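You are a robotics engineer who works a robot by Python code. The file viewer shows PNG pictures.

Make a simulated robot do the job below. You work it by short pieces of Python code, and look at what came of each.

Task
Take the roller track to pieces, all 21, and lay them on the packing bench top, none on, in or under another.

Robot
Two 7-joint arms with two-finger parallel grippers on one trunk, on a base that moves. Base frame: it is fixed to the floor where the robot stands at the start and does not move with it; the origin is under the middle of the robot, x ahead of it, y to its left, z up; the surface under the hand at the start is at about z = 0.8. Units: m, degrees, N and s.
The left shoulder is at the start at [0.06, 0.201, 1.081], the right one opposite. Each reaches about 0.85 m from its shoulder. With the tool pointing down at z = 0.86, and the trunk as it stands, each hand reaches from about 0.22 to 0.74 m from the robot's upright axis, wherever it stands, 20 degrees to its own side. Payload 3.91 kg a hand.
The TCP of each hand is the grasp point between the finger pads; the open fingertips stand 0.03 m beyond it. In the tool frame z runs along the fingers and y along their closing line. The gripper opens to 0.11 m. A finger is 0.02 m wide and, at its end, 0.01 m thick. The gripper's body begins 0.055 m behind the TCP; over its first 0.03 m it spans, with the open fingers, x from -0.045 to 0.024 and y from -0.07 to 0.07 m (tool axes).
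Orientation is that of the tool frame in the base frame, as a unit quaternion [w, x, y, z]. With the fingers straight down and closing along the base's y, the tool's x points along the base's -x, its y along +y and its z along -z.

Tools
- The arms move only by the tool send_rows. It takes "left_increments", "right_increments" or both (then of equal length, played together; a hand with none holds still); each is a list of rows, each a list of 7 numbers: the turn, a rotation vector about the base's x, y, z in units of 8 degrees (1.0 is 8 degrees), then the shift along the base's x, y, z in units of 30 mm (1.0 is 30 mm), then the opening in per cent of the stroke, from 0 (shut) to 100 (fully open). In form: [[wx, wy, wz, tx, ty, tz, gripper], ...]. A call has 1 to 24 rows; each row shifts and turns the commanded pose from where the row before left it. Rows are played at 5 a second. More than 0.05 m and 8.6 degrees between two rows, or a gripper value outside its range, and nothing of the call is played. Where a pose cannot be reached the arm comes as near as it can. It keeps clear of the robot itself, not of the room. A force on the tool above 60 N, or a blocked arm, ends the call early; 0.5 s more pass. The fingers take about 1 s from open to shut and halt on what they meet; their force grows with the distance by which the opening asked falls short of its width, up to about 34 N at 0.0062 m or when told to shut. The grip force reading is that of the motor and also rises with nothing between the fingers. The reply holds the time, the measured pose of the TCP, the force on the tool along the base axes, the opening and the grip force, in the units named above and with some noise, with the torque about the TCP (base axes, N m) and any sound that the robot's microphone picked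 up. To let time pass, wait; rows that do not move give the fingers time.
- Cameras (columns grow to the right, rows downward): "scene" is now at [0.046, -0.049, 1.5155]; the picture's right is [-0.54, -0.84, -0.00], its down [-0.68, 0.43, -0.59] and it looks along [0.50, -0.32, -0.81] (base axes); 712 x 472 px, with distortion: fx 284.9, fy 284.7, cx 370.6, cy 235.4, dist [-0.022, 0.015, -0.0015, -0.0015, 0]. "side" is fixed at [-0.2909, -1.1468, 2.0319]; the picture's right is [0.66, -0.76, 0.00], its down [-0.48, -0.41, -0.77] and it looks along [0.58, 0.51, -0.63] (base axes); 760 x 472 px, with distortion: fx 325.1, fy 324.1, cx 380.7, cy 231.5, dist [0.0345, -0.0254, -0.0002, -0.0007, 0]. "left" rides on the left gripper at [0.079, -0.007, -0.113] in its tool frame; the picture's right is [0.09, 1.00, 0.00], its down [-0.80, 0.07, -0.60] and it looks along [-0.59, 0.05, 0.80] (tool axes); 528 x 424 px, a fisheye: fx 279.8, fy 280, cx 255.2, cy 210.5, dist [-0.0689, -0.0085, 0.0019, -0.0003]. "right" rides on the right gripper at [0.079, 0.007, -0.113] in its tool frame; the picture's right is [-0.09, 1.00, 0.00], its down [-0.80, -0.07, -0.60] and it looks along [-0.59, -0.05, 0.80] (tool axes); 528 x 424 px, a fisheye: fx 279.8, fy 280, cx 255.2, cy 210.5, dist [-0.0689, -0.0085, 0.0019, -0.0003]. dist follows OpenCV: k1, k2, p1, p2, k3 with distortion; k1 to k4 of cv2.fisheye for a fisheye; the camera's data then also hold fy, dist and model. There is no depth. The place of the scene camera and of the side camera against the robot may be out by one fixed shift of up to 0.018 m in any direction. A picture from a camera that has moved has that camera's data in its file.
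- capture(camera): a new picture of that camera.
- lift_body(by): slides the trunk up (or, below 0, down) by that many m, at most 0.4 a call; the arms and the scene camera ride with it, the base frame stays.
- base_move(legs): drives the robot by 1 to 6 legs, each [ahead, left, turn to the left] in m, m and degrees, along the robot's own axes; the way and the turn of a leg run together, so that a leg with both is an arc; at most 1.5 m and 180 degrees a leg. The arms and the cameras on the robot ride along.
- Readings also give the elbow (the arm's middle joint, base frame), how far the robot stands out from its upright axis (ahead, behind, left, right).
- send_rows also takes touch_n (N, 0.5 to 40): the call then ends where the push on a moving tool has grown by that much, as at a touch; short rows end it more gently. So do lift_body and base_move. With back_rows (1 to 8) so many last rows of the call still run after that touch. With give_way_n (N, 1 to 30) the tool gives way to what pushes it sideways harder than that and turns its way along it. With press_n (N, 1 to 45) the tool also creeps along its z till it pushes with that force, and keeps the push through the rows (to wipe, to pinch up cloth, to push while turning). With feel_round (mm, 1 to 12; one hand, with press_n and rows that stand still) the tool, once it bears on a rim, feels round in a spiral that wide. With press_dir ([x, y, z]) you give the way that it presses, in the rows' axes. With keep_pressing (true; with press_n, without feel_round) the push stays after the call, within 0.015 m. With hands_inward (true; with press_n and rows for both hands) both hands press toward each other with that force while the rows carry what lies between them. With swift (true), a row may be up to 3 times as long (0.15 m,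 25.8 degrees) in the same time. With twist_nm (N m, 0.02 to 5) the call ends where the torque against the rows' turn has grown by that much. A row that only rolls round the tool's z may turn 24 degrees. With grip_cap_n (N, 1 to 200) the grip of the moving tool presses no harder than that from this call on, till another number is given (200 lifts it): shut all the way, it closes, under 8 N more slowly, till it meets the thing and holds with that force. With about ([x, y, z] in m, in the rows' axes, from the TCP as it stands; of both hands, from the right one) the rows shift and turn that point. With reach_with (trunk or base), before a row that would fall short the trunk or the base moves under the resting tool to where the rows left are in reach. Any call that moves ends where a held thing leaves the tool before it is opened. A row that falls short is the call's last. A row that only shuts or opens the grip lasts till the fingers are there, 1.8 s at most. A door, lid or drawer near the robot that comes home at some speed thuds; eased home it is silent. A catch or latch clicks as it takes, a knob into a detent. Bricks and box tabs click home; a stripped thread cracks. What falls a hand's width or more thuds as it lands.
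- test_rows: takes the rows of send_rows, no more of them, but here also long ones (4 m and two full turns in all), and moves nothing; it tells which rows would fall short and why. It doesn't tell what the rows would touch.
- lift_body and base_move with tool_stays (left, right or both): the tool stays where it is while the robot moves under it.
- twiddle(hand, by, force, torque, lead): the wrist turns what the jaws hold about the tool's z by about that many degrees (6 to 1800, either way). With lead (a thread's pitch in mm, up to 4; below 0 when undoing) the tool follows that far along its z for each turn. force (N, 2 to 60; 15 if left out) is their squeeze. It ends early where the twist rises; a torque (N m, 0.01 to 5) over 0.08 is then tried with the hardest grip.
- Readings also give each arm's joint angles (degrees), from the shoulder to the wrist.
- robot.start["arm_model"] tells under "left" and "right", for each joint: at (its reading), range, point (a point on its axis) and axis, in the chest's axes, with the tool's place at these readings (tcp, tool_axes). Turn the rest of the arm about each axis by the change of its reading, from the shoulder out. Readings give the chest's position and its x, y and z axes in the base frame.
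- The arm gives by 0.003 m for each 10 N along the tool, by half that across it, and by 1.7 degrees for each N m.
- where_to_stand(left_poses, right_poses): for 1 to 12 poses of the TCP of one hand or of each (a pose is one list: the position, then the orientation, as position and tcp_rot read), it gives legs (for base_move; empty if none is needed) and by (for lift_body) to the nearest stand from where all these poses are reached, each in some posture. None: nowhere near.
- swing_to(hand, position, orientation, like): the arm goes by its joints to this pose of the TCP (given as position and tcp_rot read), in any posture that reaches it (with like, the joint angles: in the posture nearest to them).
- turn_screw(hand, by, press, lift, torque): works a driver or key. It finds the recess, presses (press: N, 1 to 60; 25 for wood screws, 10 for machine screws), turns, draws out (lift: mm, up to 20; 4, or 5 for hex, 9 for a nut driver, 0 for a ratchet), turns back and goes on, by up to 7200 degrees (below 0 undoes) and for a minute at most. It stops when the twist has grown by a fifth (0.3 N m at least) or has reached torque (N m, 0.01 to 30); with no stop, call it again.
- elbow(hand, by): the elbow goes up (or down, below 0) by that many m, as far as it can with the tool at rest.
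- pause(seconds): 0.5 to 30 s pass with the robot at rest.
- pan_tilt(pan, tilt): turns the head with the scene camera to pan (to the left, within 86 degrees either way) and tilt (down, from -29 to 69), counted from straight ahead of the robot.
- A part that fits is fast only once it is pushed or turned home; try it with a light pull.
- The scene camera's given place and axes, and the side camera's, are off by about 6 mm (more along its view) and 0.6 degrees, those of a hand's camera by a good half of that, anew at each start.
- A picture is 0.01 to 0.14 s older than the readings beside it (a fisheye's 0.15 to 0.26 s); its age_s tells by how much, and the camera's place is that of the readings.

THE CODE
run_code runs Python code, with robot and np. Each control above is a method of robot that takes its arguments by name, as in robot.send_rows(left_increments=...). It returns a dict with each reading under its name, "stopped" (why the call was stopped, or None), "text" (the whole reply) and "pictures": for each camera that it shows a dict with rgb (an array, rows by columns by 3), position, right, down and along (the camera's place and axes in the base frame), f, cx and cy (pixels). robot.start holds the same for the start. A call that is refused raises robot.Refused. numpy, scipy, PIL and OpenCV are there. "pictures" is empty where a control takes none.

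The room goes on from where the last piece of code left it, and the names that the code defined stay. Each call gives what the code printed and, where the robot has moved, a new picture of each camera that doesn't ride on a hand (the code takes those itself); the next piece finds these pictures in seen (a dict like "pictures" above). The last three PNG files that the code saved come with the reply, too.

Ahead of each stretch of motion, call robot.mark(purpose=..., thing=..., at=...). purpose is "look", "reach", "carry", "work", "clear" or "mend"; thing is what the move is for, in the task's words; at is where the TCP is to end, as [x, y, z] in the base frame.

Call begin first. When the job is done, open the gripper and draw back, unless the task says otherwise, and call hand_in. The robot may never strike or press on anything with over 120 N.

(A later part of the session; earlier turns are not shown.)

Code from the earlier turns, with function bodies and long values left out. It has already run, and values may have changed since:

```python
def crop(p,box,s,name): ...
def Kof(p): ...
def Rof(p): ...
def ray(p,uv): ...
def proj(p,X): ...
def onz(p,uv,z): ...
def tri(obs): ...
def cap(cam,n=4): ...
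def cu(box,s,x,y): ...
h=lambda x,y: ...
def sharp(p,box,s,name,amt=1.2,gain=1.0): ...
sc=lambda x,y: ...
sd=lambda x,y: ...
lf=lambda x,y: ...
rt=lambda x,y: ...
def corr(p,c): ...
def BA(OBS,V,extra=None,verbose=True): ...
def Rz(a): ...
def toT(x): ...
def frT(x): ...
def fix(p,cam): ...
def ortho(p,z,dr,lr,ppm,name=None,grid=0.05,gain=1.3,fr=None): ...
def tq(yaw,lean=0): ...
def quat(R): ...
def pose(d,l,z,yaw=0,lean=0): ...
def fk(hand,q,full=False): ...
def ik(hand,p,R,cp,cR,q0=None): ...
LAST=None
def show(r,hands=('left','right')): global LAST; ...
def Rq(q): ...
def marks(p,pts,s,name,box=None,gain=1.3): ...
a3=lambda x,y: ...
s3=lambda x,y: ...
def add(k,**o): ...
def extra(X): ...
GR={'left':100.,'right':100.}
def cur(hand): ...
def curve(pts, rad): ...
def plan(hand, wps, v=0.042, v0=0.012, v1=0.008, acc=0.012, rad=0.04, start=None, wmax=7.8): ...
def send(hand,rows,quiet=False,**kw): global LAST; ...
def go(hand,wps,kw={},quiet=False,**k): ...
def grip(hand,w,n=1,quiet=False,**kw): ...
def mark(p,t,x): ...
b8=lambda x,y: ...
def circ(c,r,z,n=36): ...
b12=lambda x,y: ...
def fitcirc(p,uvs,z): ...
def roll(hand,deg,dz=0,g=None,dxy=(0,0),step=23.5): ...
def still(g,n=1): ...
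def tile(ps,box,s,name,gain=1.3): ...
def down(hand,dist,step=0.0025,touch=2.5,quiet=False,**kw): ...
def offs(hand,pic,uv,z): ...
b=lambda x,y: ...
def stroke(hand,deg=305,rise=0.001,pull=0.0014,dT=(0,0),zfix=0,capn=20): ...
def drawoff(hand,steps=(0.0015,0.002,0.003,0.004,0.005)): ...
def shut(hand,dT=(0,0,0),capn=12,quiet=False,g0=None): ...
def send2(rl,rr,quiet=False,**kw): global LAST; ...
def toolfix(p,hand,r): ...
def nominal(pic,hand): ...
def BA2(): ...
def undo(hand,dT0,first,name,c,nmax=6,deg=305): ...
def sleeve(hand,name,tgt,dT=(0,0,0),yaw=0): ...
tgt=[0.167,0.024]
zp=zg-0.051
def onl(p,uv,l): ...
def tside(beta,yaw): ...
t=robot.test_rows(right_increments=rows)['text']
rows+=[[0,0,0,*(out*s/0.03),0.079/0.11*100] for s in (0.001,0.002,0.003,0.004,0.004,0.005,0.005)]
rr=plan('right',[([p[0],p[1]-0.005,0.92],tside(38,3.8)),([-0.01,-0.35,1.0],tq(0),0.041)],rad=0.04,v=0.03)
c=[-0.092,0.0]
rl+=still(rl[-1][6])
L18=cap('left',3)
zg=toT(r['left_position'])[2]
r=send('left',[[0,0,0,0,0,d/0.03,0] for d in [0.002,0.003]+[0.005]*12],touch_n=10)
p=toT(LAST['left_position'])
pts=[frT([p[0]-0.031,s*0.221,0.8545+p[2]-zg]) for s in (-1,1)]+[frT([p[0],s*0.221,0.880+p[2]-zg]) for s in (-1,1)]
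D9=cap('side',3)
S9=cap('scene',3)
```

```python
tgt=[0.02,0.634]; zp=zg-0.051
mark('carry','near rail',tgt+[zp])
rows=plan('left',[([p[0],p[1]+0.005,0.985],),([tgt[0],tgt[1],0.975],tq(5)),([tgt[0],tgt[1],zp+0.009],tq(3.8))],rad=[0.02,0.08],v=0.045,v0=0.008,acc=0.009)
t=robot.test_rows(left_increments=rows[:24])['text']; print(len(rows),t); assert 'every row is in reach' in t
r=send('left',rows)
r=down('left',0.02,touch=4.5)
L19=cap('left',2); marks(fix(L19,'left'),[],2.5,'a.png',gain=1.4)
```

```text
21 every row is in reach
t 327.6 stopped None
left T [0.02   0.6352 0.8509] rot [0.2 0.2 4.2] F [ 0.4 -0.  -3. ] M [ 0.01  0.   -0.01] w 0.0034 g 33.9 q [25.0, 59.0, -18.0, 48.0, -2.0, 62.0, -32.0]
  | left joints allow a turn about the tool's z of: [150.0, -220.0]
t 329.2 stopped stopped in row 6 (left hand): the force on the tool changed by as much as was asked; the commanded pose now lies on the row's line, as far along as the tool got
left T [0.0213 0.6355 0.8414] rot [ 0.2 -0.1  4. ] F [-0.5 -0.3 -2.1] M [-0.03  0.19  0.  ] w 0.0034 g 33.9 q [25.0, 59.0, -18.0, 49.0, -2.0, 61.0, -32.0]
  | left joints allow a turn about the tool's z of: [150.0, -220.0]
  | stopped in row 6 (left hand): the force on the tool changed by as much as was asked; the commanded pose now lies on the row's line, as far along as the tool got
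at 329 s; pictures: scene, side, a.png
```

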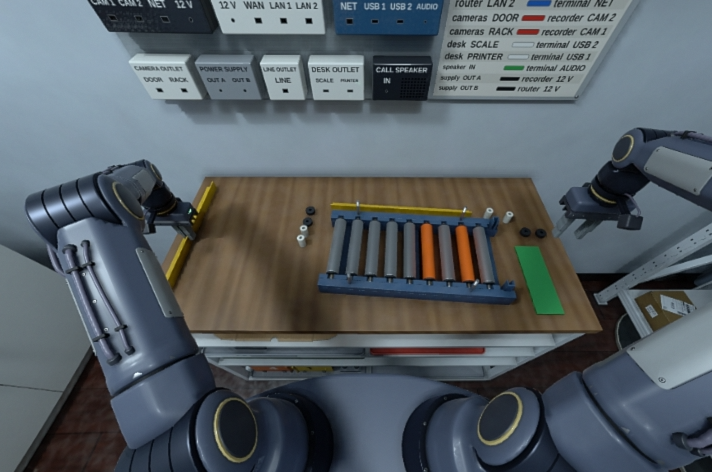

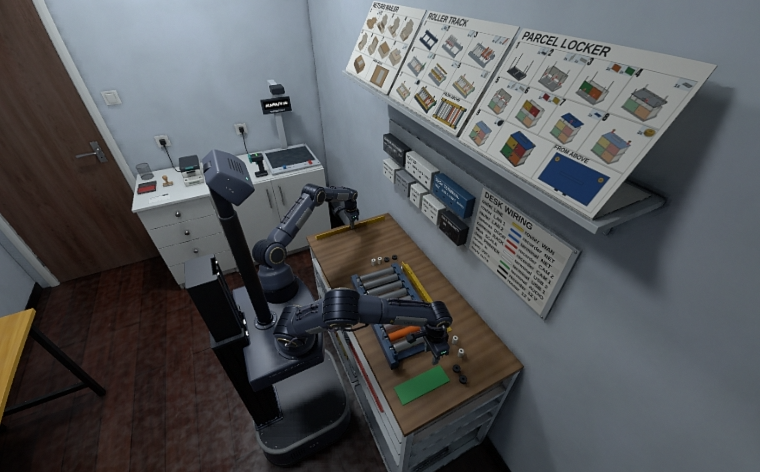

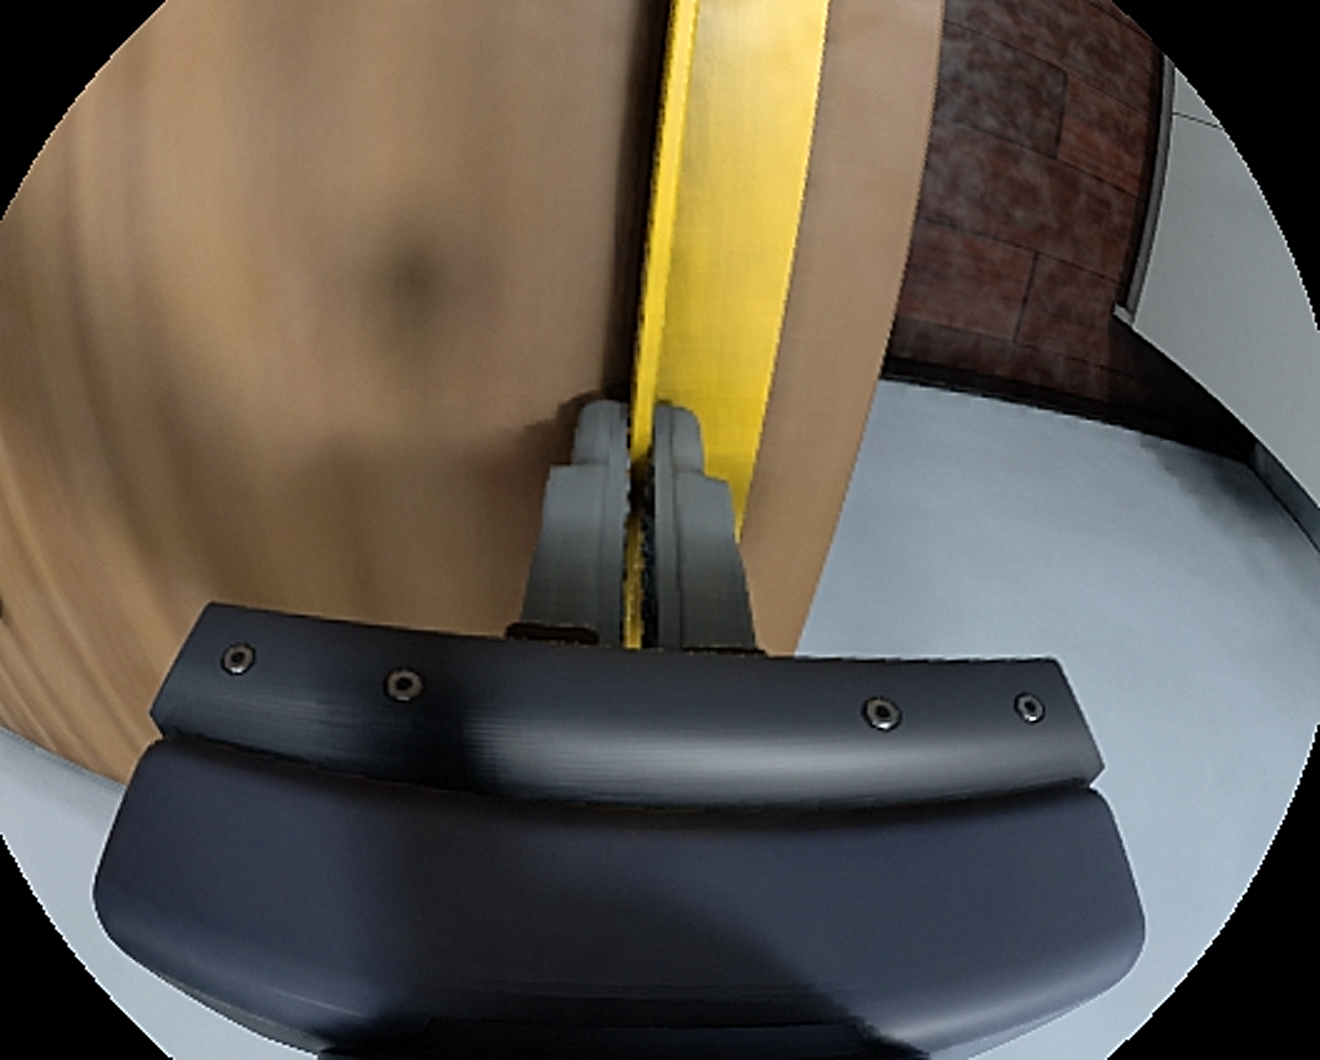

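```python
p=toT(LAST['left_position'])
mark('clear','near rail',[p[0],p[1],0.9]); grip('left',0.022,quiet=True)
c=[0.0035,0.2]
mark('reach','roller 1',c+[0.86])
rows=plan('left',[([p[0],p[1],0.925],tq(3.8)),([c[0],c[1],0.925],tq(0),0.041),([c[0],c[1],0.860],tq(0))],rad=[0.045,0.035])
r=send('left',rows+still(rows[-1][6]))
L20=cap('left',3)
def rollmarks(hand,pic,l,name,s=3):
    pts=[frT([d,l+e,0.839]) for d in np.arange(-0.09,0.1,0.02) for e in (-0.016,0.016)]
    marks(fix(pic,hand),pts,s,name,(0,0,528,300),gain=1.3)
rollmarks('left',L20,0.2,'a.png')
```

```text
t 334.9 stopped None
left T [0.0042 0.1996 0.8592] rot [-0.2  0.1 -0.4] F [-0.3 -0.  -0.2] M [0.01 0.   0.02] w 0.0406 g 0.1 q [-24.0, 55.0, -17.0, 89.0, -8.0, 42.0, 15.0]
  | left joints allow a turn about the tool's z of: [220.0, -200.0]
at 335 s; pictures: scene, side, a.png
```

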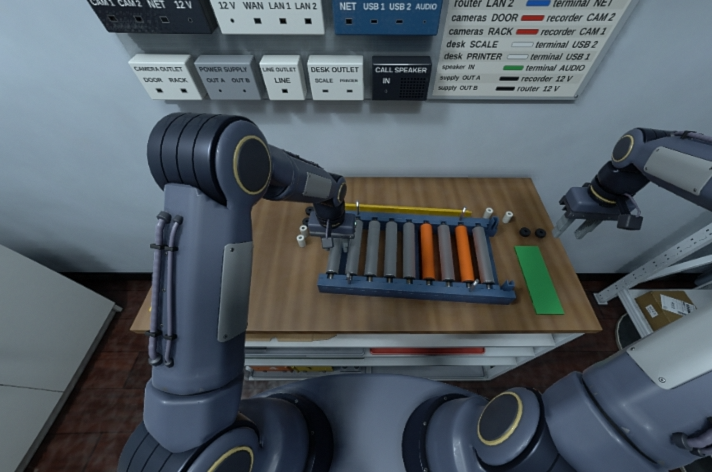

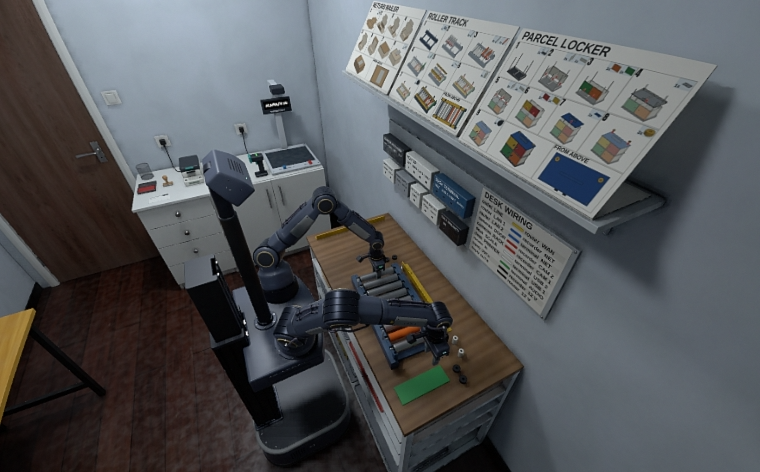

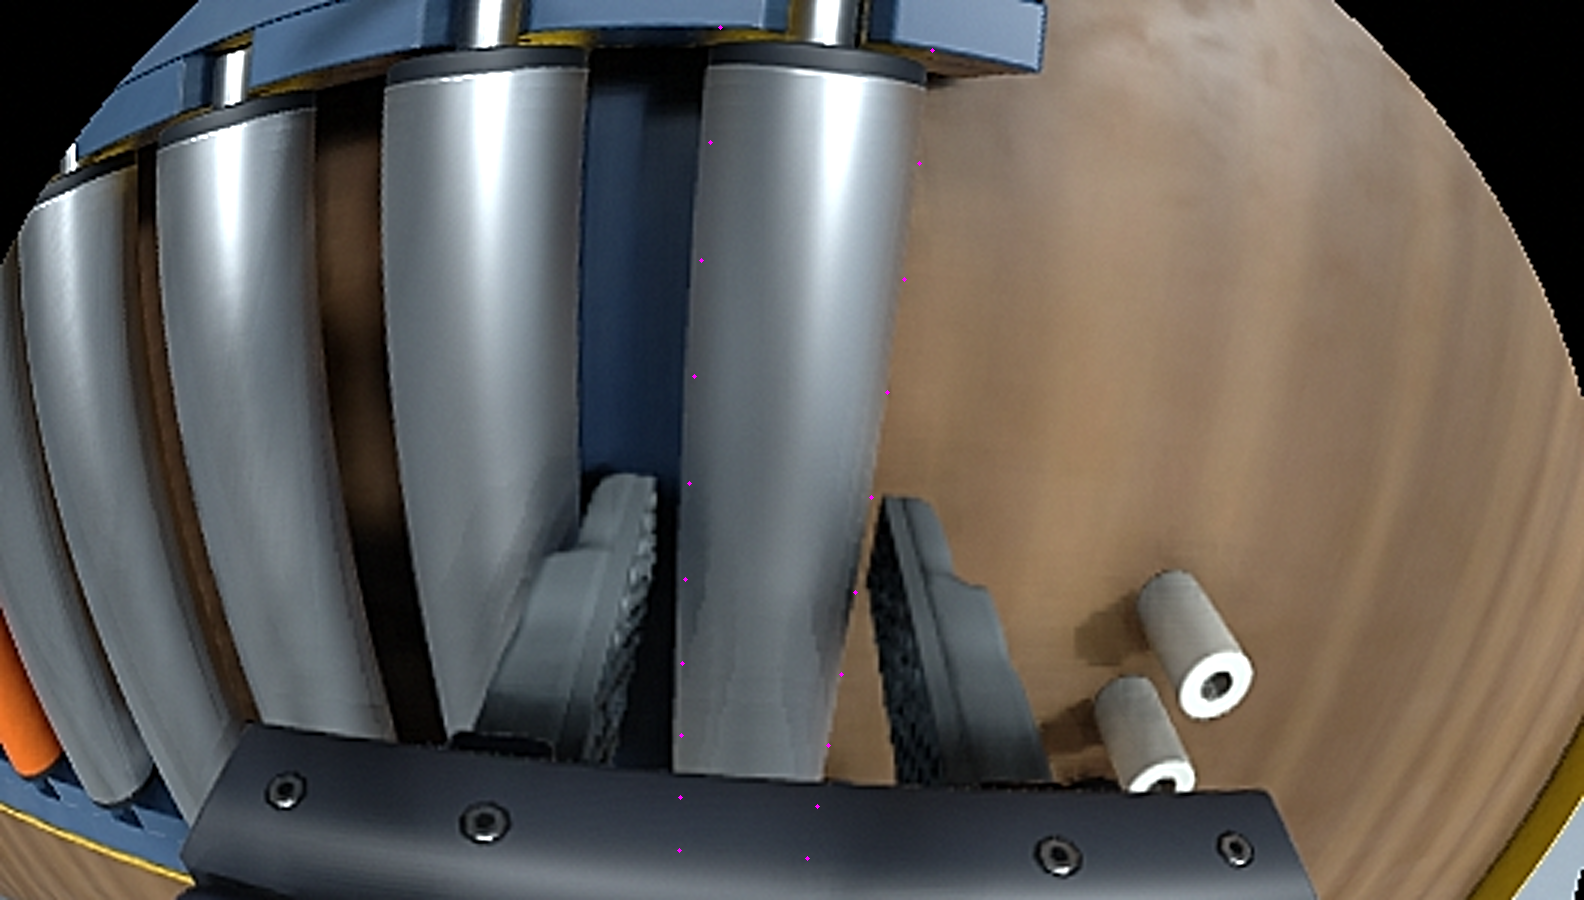

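```python
mark('work','roller 1',[0.0035,0.2,0.885])
r=shut('left',capn=20); zg=toT(r['left_position'])[2]
r=send('left',[[0,0,0,0,0,d/0.03,0] for d in [0.003,0.005,0.005,0.005,0.005]],touch_n=10)
assert not r['stopped']
p=toT(LAST['left_position']); tgt=[-0.108,0.580]; zp=zg-0.023
mark('carry','roller 1',tgt+[zp])
rows=plan('left',[([p[0],p[1],0.94],),([tgt[0],tgt[1],0.92],tq(3.8)),([tgt[0],tgt[1],zp+0.009],tq(3.8))],rad=[0.04,0.05],v=0.045,v0=0.012)
r=send('left',rows)
r=down('left',0.018,touch=3)
L21=cap('left',2); marks(fix(L21,'left'),[],2.5,'a.png',gain=1.4)
```

```text
t 336.1 stopped None
left T [0.0037 0.1995 0.8587] rot [-0.1 -0.1 -0.4] F [ 0.5 -0.2 -0.8] M [-0.03  0.01 -0.01] w 0.0316 g 20.3 q [-24.0, 55.0, -17.0, 90.0, -8.0, 41.0, 15.0]
  | left joints allow a turn about the tool's z of: [220.0, -200.0]
t 337.5 stopped None
left T [0.0029 0.1999 0.8826] rot [ 0.   0.  -0.4] F [-0.2  0.1 -2.6] M [0.03 0.   0.  ] w 0.0316 g 20.2 q [-25.0, 52.0, -18.0, 90.0, -8.0, 44.0, 15.0]
  | left joints allow a turn about the tool's z of: [220.0, -200.0]
t 341.3 stopped None
left T [-0.1083  0.5782  0.8428] rot [0.1 0.  4.2] F [-0.4  0.5 -2.6] M [ 0.02 -0.01 -0.01] w 0.0316 g 20.3 q [22.0, 40.0, -21.0, 90.0, -5.0, 39.0, -34.0]
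  | left joints allow a turn about the tool's z of: [170.0, -250.0]
t 343.2 stopped stopped in row 7 (left hand): the force on the tool changed by as much as was asked; the commanded pose now lies on the row's line, as far along as the tool got
left T [-0.1079  0.5801  0.8344] rot [ 0.1 -0.1  4.2] F [-1.3  0.1 -0.9] M [-0.01 -0.07 -0.02] w 0.0316 g 19.3 q [23.0, 41.0, -20.0, 90.0, -4.0, 38.0, -34.0]
  | left joints allow a turn about the tool's z of: [170.0, -250.0]
  | stopped in row 7 (left hand): the force on the tool changed by as much as was asked; the commanded pose now lies on the row's line, as far along as the tool got
at 343 s; pictures: scene, side, a.png
```

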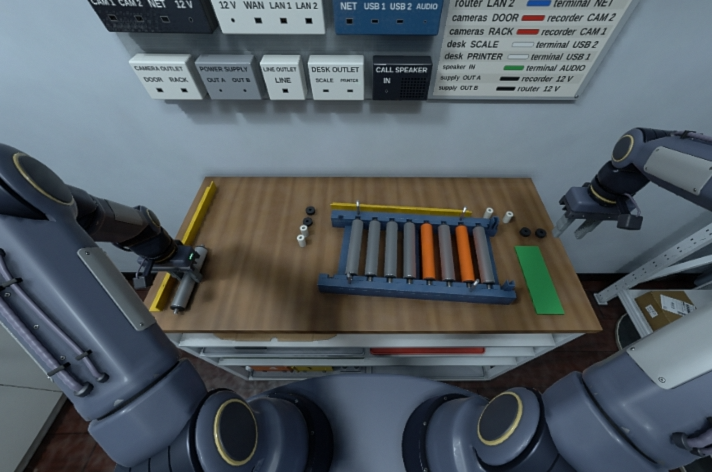

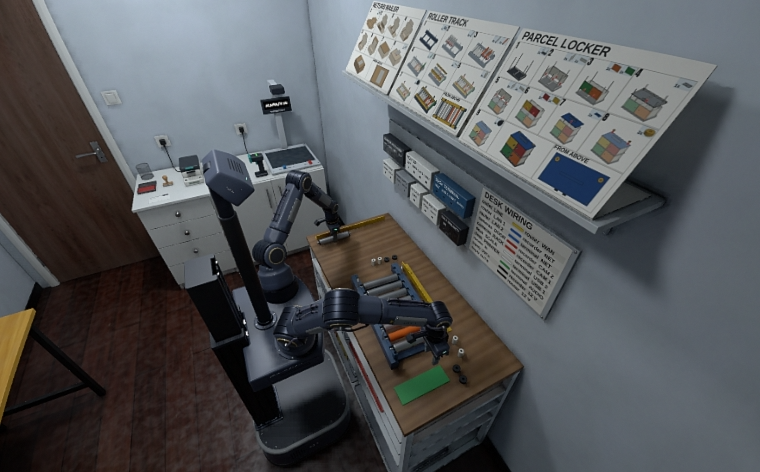

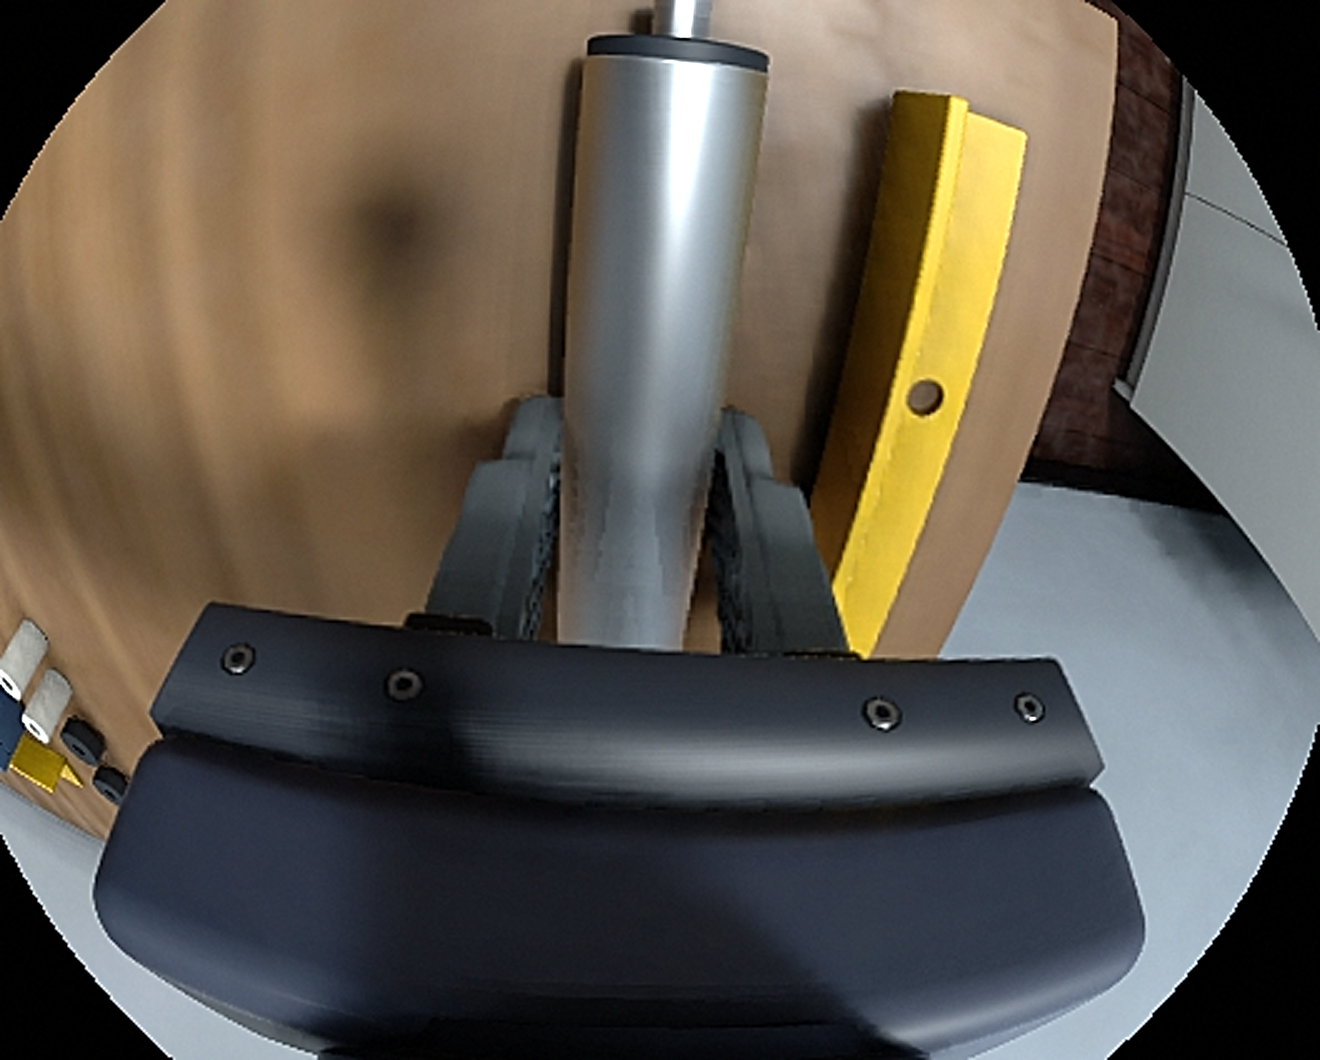

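```python
def toroller(hand,l,name,prev,ztr=0.92,z=0.859):
    p=toT(LAST[hand+'_position']); R=cur(hand)[1]
    mark('clear',prev,[p[0],p[1],0.88]); grip(hand,0.041,quiet=True)
    pic=cap(hand,1)
    mark('reach',name,[0.0035,l,z])
    rows=plan(hand,[([p[0],p[1],ztr],R),([0.0035,l,ztr],tq(0),0.0405),([0.0035,l,z],tq(0))],rad=[0.04,0.028],v=0.046,v0=0.008,v1=0.006)
    r=send(hand,rows+still(rows[-1][6]))
    return r,pic
r,pic=toroller('left',0.1502,'roller 2','roller 1')
L20=cap('left',2); rollmarks('left',L20,0.15,'a.png',2.5)
marks(fix(pic,'left'),[],2,'b.png',(0,0,528,300))
S9=cap('scene',2); ortho(fix(S9,'scene'),0.816,(-0.28,0.33),(-0.5,0.75),1100,'c.png')
```

```text
t 348.7 stopped None
left T [0.0035 0.1475 0.8579] rot [-0.1 -0.1 -0.3] F [ 1.3 -0.   1.1] M [0. 0. 0.] w 0.0406 g 0.0 q [-29.0, 58.0, -16.0, 86.0, -8.0, 43.0, 21.0]
  | left joints allow a turn about the tool's z of: [230.0, -190.0]
at 349 s; pictures: scene, side, a.png, b.png, c.png
```

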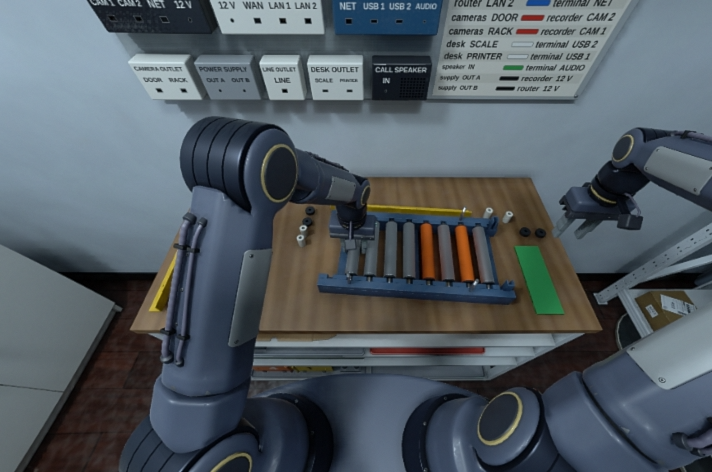

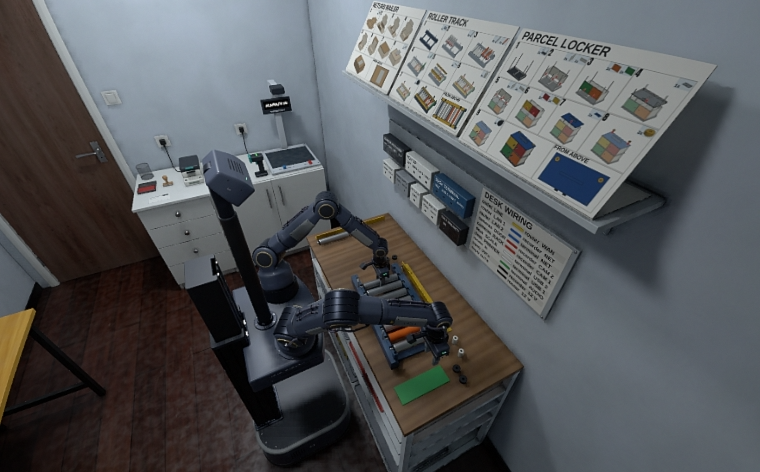

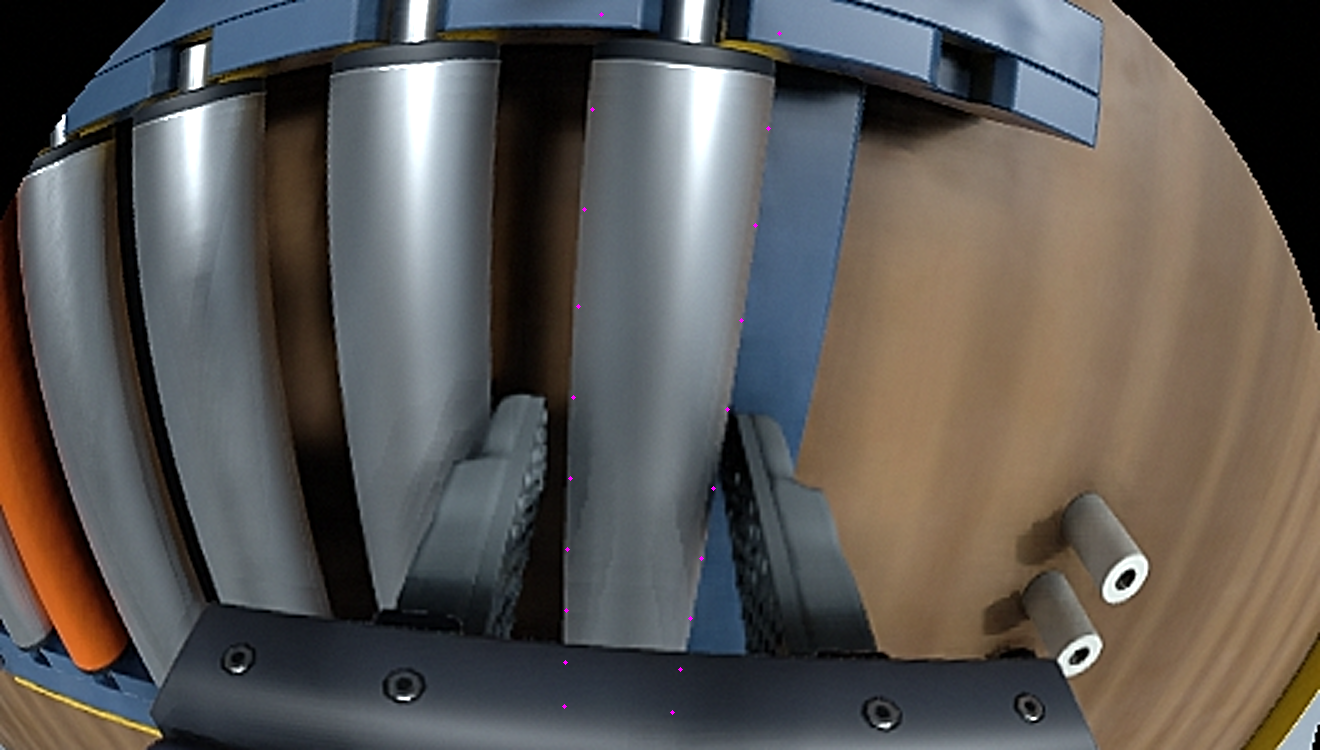

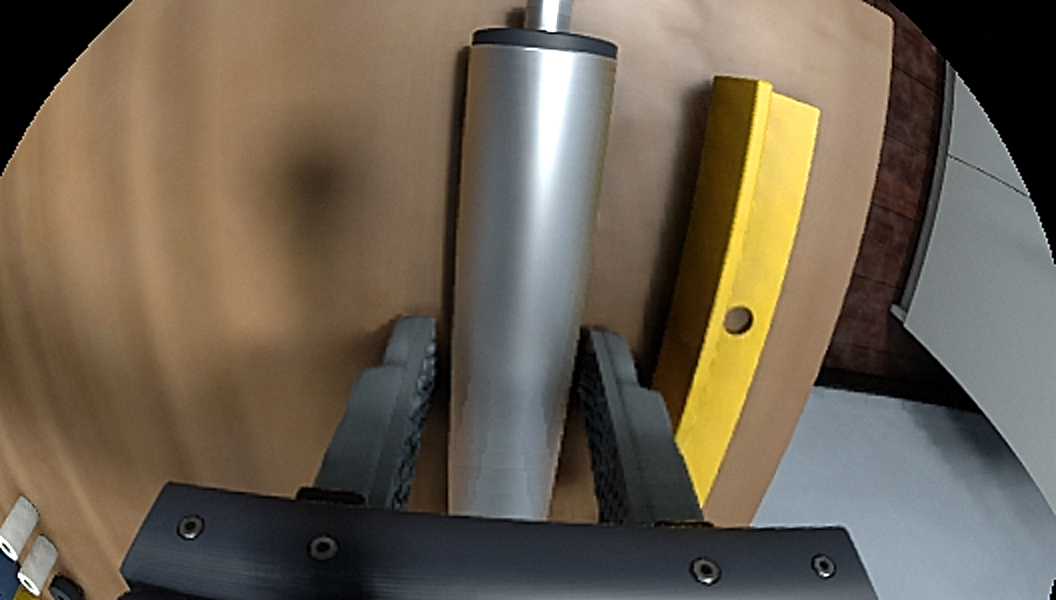

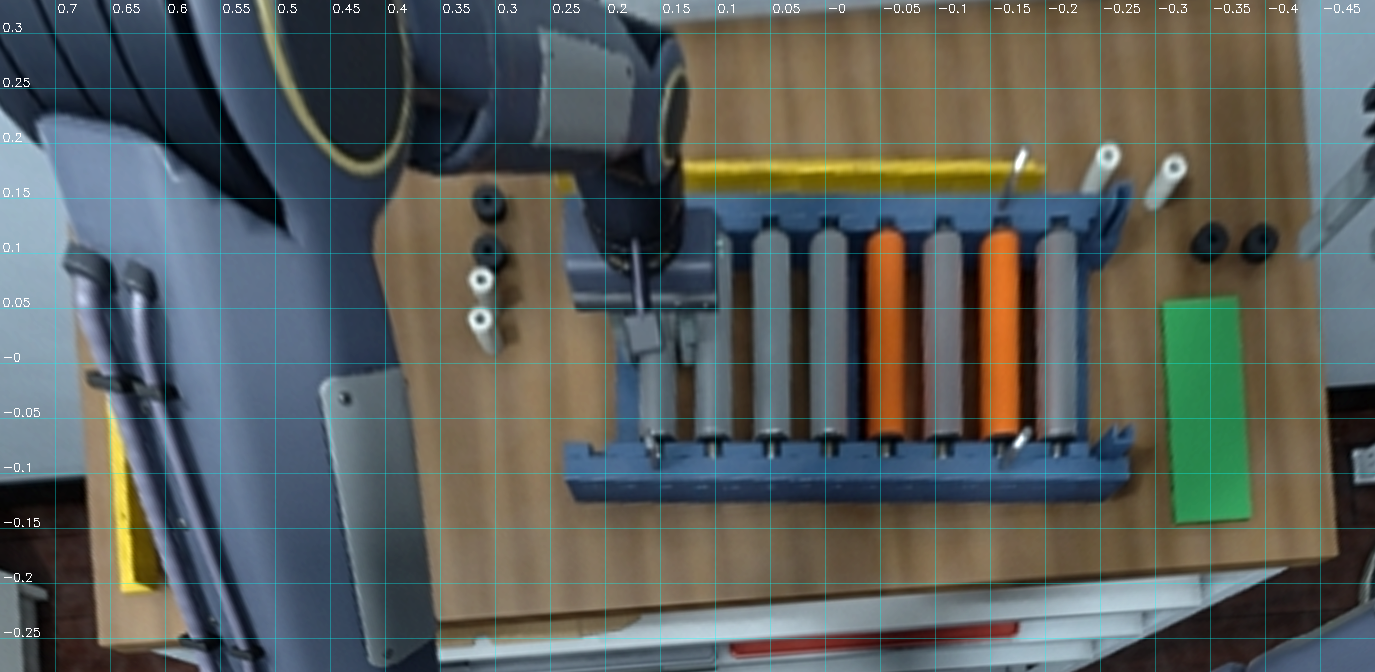

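```python
CMD={}
_send=send
def send(hand,rows,quiet=False,**kw):
    c0=CMD.get(hand,np.array(LAST[hand+'_position'],float))
    r=_send(hand,rows,quiet=quiet,**kw)
    c=c0+np.sum(np.array(rows)[:,3:6],0)*0.03; m=np.array(r[hand+'_position'],float)
    if r['stopped']: c[2]=m[2]
    if np.linalg.norm(c-m)>0.006: print('far off',toT(c),toT(m)); c=m
    CMD[hand]=c+0.25*(m-c); return r
def cur(hand): return CMD.get(hand,np.array(LAST[hand+'_position'],float)).copy(),Rq(LAST[hand+'_tcp_rot'])
def roller(hand,name,l,tgt,zc=0.965,yaw=3.8,zc2=0.92):
    p=toT(cur(hand)[0]); mark('work',name,[p[0],l,p[2]])
    dl=l-toT(LAST[hand+'_position'])[1]
    r=shut(hand,(0,dl*0.8 if abs(dl)>0.0015 else 0,0),capn=20,g0=GR[hand]); assert 0.029<r[hand+'_width']<0.036
    p=toT(cur(hand)[0]); zp=p[2]-0.0243
    mark('carry',name,list(tgt)+[zp])
    wps=[([p[0],p[1],zc],)]; rad=[0.055]
    if p[1]<0.12: 
        f=(0.2-p[1])/(tgt[1]-p[1]); wps+=[([p[0]+(tgt[0]-p[0])*f,0.2,zc],tq(yaw*f))]; rad+=[0.05]
    wps+=[([tgt[0],tgt[1],zc2],tq(yaw)),([tgt[0],tgt[1],zp+0.007],tq(yaw))]; rad+=[0.05]
    rows=plan(hand,wps,rad=rad,v=0.046,v0=0.005,acc=0.011)
    t=robot.test_rows(**{hand+'_increments':rows[:24]})['text']; assert 'every row is in reach' in t,t
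    r=send(hand,rows); assert not r['stopped'] and r[hand+'_width']>0.029
    r=down(hand,0.016,touch=3); assert r['stopped'] and abs(toT(r[hand+'_position'])[2]-zp)<0.004
    return r
def toroller(hand,l,name,prev,ztr=0.92,z=0.859,bias=0.001):
    p,R=cur(hand); p=toT(p)
    mark('clear',prev,[p[0],p[1],0.88]); grip(hand,0.042,quiet=True)
    pic=cap(hand,1)
    mark('reach',name,[0.0035,l,z])
    rows=plan(hand,[([p[0],p[1],ztr],R),([0.0035,l+bias,ztr],tq(0),0.042),([0.0035,l+bias,z],tq(0))],rad=[0.04,0.028],v=0.046,v0=0.008,v1=0.006)
    r=send(hand,rows)
    return r,pic
r=roller('left','roller 2',0.150,(-0.105,0.523),zc=0.95)
r,pic=toroller('left',0.1,'roller 3','roller 2')
L20=cap('left',2); rollmarks('left',L20,0.1,'a.png',2)
marks(fix(pic,'left'),[],2,'b.png',(0,0,528,300))
```

```text
t 349.7 stopped None
left T [0.0035 0.1501 0.8589] rot [-0.   0.1 -0.2] F [ 0.4 -1.3  0.2] M [0.02 0.07 0.01] w 0.0316 g 20.3 q [-29.0, 58.0, -16.0, 87.0, -8.0, 43.0, 21.0]
  | left joints allow a turn about the tool's z of: [230.0, -200.0]
t 353.8 stopped None
left T [-0.1043  0.5229  0.8426] rot [-0.3 -0.3  3.7] F [-0.6 -1.1 -3.5] M [-0.03 -0.03 -0.02] w 0.0315 g 19.5 q [16.0, 39.0, -21.0, 98.0, -7.0, 34.0, -26.0]
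  | left joints allow a turn about the tool's z of: [180.0, -250.0]
t 355.4 stopped stopped in row 6 (left hand): the force on the tool changed by as much as was asked; the commanded pose now lies on the row's line, as far along as the tool got
left T [-0.1056  0.5249  0.8338] rot [-0.3 -0.3  3.7] F [ 1.4  0.  -1.1] M [ 0.02 -0.04  0.01] w 0.0315 g 20.1 q [17.0, 40.0, -20.0, 98.0, -7.0, 33.0, -26.0]
  | left joints allow a turn about the tool's z of: [180.0, -250.0]
  | stopped in row 6 (left hand): the force on the tool changed by as much as was asked; the commanded pose now lies on the row's line, as far along as the tool got
t 360.5 stopped None
left T [0.0053 0.1018 0.8585] rot [ 0.1 -0.1  0.1] F [-0.5 -0.6 -0.3] M [-0.    0.02 -0.01] w 0.0424 g 0.1 q [-33.0, 62.0, -15.0, 82.0, -7.0, 45.0, 26.0]
  | left joints allow a turn about the tool's z of: [230.0, -190.0]
at 360 s; pictures: scene, side, a.png, b.png
```

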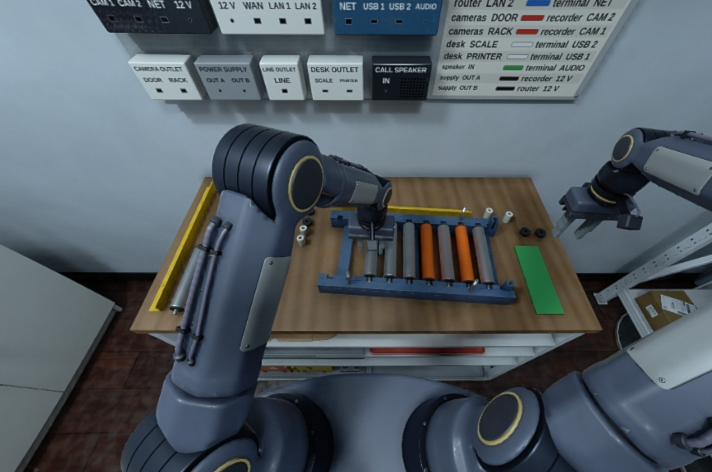

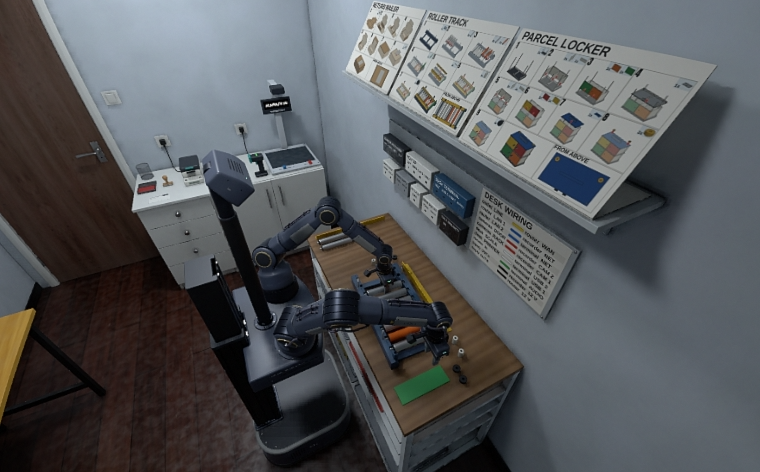

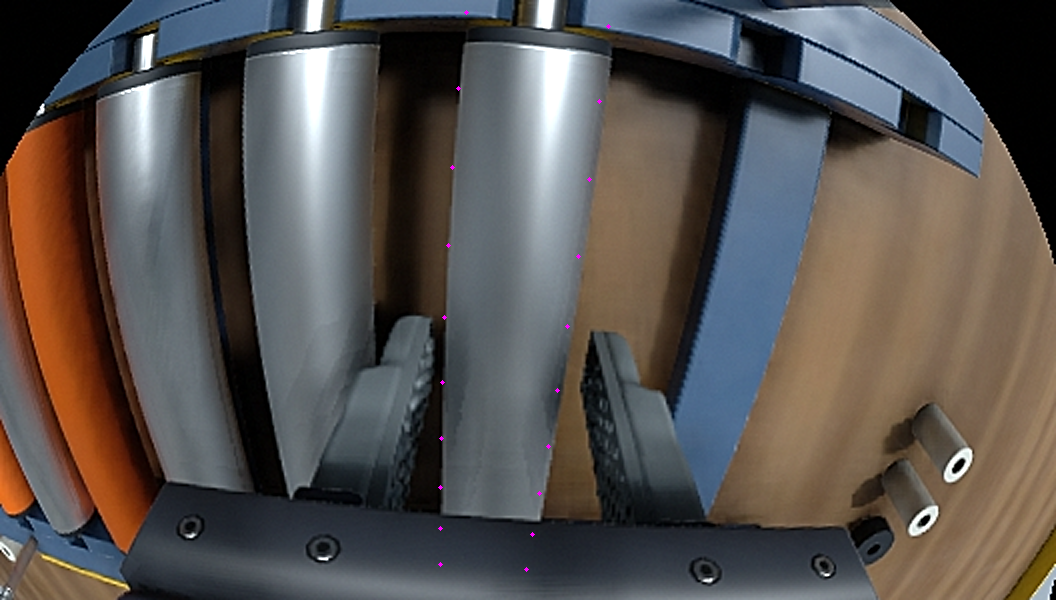

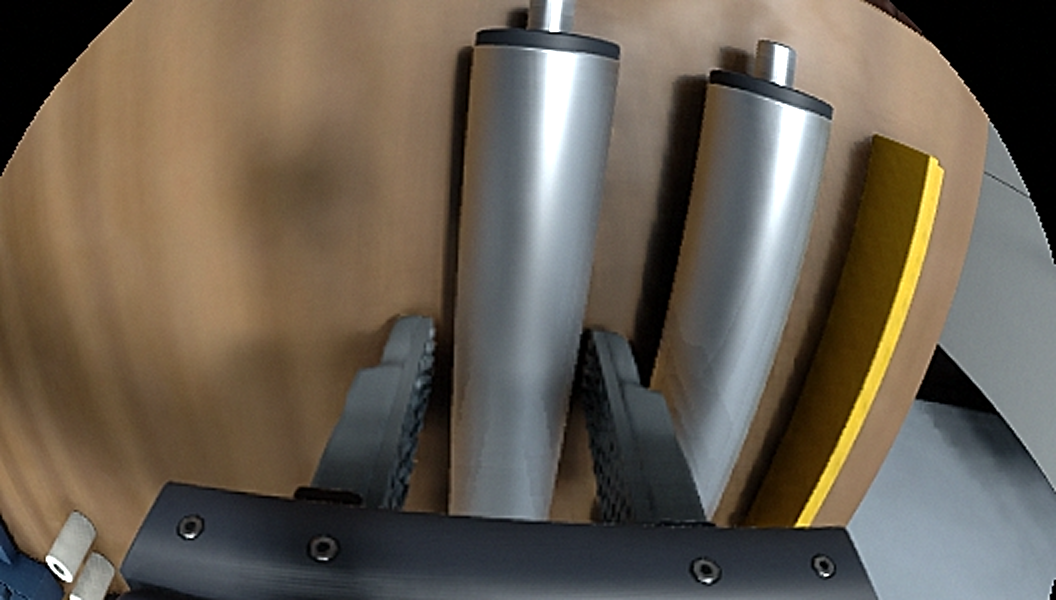

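```python
r=roller('left','roller 3',0.1005,(-0.105,0.467))
r,pic=toroller('left',0.0505,'roller 4','roller 3')
assert not r['stopped'] and np.linalg.norm(r['left_force'])<3
r=roller('left','roller 4',0.0505,(-0.105,0.411))
r,pic=toroller('left',0.0005,'roller 5','roller 4')
L20=cap('left',2); rollmarks('left',L20,0.0,'a.png',2)
marks(fix(pic,'left'),[],2,'b.png',(0,0,528,300))
```

```text
t 361.6 stopped None
left T [0.0045 0.1001 0.8595] rot [0.  0.  0.1] F [ 0.6 -4.7 -0.7] M [-0.09 -0.05  0.04] w 0.0316 g 19.4 q [-33.0, 62.0, -15.0, 82.0, -7.0, 45.0, 26.0]
  | left joints allow a turn about the tool's z of: [230.0, -190.0]
t 365.6 stopped None
left T [-0.1041  0.4694  0.8419] rot [0.1 0.  3.3] F [-0.3  1.1 -2.8] M [0.01 0.   0.03] w 0.0316 g 19.4 q [8.0, 39.0, -22.0, 105.0, -9.0, 30.0, -18.0]
  | left joints allow a turn about the tool's z of: [190.0, -250.0]
t 367.2 stopped stopped in row 6 (left hand): the force on the tool changed by as much as was asked; the commanded pose now lies on the row's line, as far along as the tool got
left T [-0.1043  0.4682  0.8342] rot [0.1 0.  3.3] F [ 0.  -0.8 -1.9] M [-0.01 -0.11 -0.02] w 0.0316 g 18.7 q [8.0, 40.0, -22.0, 105.0, -9.0, 29.0, -18.0]
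  | left joints allow a turn about the tool's z of: [190.0, -250.0]
  | stopped in row 6 (left hand): the force on the tool changed by as much as was asked; the commanded pose now lies on the row's line, as far along as the tool got
t 371.8 stopped None
left T [0.0016 0.0506 0.8578] rot [0.  0.  0.2] F [0.  0.1 0.4] M [0.   0.04 0.02] w 0.0425 g 0.0 q [-37.0, 66.0, -15.0, 77.0, -5.0, 48.0, 30.0]
  | left joints allow a turn about the tool's z of: [230.0, -180.0]
t 373.6 stopped None
left T [0.0016 0.05   0.858 ] rot [-0.   0.1  0.1] F [ 0.9 -1.2 -0.3] M [ 0.   -0.02 -0.07] w 0.0317 g 19.5 q [-37.0, 66.0, -15.0, 77.0, -5.0, 48.0, 30.0]
  | left joints allow a turn about the tool's z of: [230.0, -180.0]
t 377.2 stopped None
left T [-0.1042  0.4123  0.8434] rot [ 0.1 -0.3  4. ] F [ 0.2 -0.7 -1.6] M [-0.05 -0.    0.01] w 0.0317 g 19.4 q [-0.0, 39.0, -23.0, 110.0, -10.0, 27.0, -8.0]
  | left joints allow a turn about the tool's z of: [200.0, -240.0]
t 378.9 stopped stopped in row 6 (left hand): the force on the tool changed by as much as was asked; the commanded pose now lies on the row's line, as far along as the tool got
left T [-0.1047  0.411   0.8322] rot [ 0.1 -0.2  4. ] F [ 0.  -0.5 -1.3] M [ 0.   -0.05  0.01] w 0.0317 g 19.6 q [0.0, 41.0, -23.0, 110.0, -10.0, 26.0, -8.0]
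  | left joints allow a turn about the tool's z of: [210.0, -240.0]
  | stopped in row 6 (left hand): the force on the tool changed by as much as was asked; the commanded pose now lies on the row's line, as far along as the tool got
t 383.3 stopped None
left T [1.200e-03 7.000e-04 8.587e-01] rot [ 0.  0. -0.] F [ 0.3 -0.2  0. ] M [0.03 0.   0.01] w 0.0424 g 0.1 q [-41.0, 70.0, -14.0, 70.0, -4.0, 52.0, 34.0]
  | left joints allow a turn about the tool's z of: [230.0, -170.0]
at 383 s; pictures: scene, side, a.png, b.png
```

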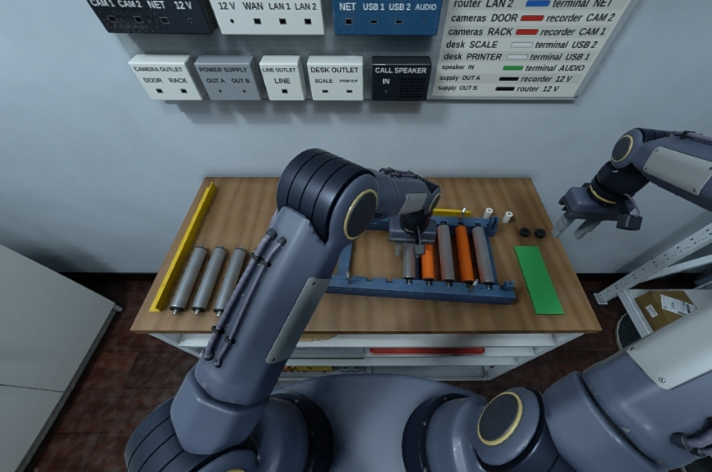

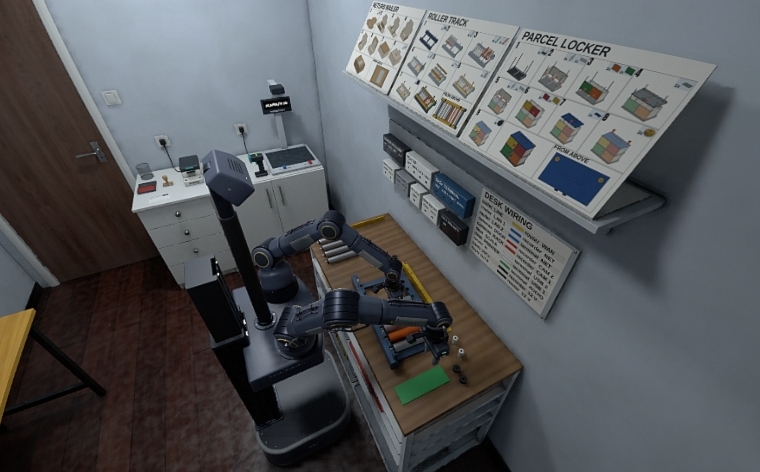

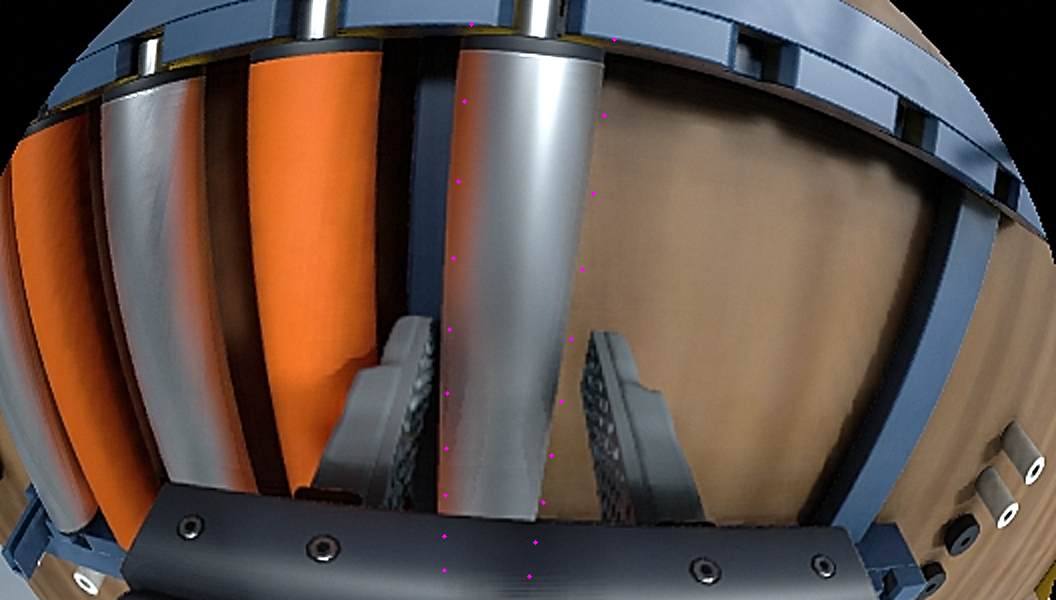

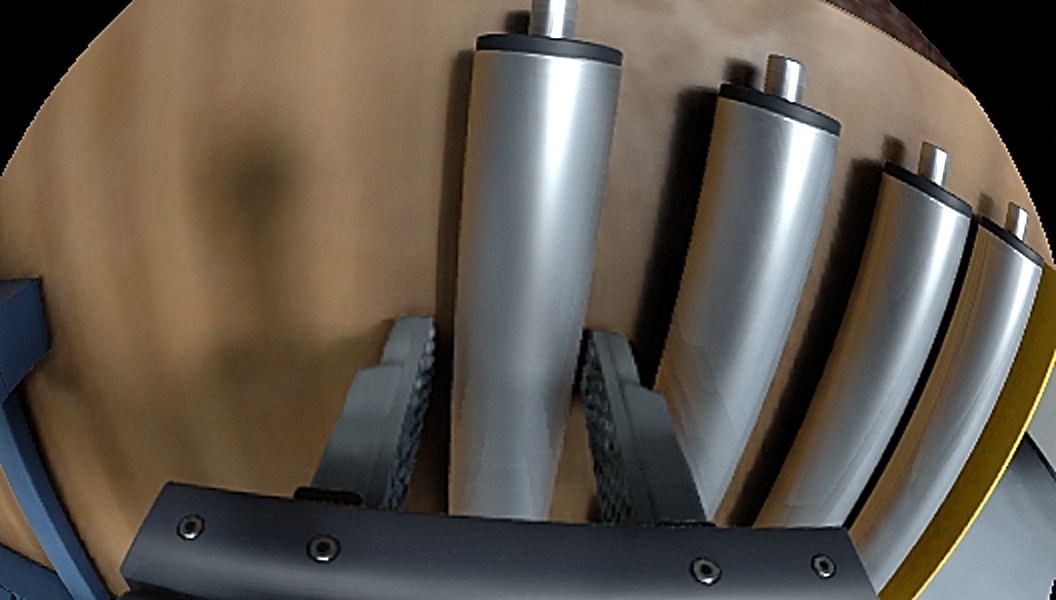

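```python
r=roller('left','roller 5',-0.0015,(0.122,0.490))
r,pic=toroller('left',-0.0508,'roller 6 (orange)','roller 5',ztr=0.925,bias=0.0005)
L20=cap('left',2); rollmarks('left',L20,-0.05,'a.png',2)
marks(fix(pic,'left'),[],2,'b.png',(0,0,528,300))
```

```text
t 384.5 stopped None
left T [1.30e-03 4.00e-04 8.59e-01] rot [ 0.1  0.1 -0. ] F [-0.8 -0.3 -1. ] M [ 0.01 -0.06  0.01] w 0.0316 g 19.9 q [-41.0, 70.0, -14.0, 70.0, -4.0, 52.0, 34.0]
  | left joints allow a turn about the tool's z of: [230.0, -170.0]
t 388.6 stopped None
left T [0.1234 0.4905 0.8418] rot [ 0.1 -0.2  3.8] F [ 0.5 -1.1 -1.9] M [ 0.01 -0.03 -0.02] w 0.0311 g 19.9 q [11.0, 69.0, -16.0, 39.0, -4.0, 66.0, -15.0]
  | left joints allow a turn about the tool's z of: [170.0, -200.0]
t 390.2 stopped stopped in row 6 (left hand): the force on the tool changed by as much as was asked; the commanded pose now lies on the row's line, as far along as the tool got
left T [0.1239 0.4894 0.835 ] rot [ 0.1 -0.2  3.6] F [ 0.6 -0.8 -2.7] M [ 0.02  0.02 -0.01] w 0.0311 g 19.6 q [11.0, 70.0, -16.0, 39.0, -4.0, 66.0, -15.0]
  | left joints allow a turn about the tool's z of: [170.0, -200.0]
  | stopped in row 6 (left hand): the force on the tool changed by as much as was asked; the commanded pose now lies on the row's line, as far along as the tool got
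t 396.1 stopped None
left T [ 0.0027 -0.052   0.8579] rot [-0.1 -0.   0.3] F [ 0.4 -0.9 -0.2] M [-0.01  0.03 -0.01] w 0.0424 g 0.0 q [-44.0, 76.0, -13.0, 61.0, -4.0, 57.0, 38.0]
  | left joints allow a turn about the tool's z of: [230.0, -160.0]
at 396 s; pictures: scene, side, a.png, b.png
```

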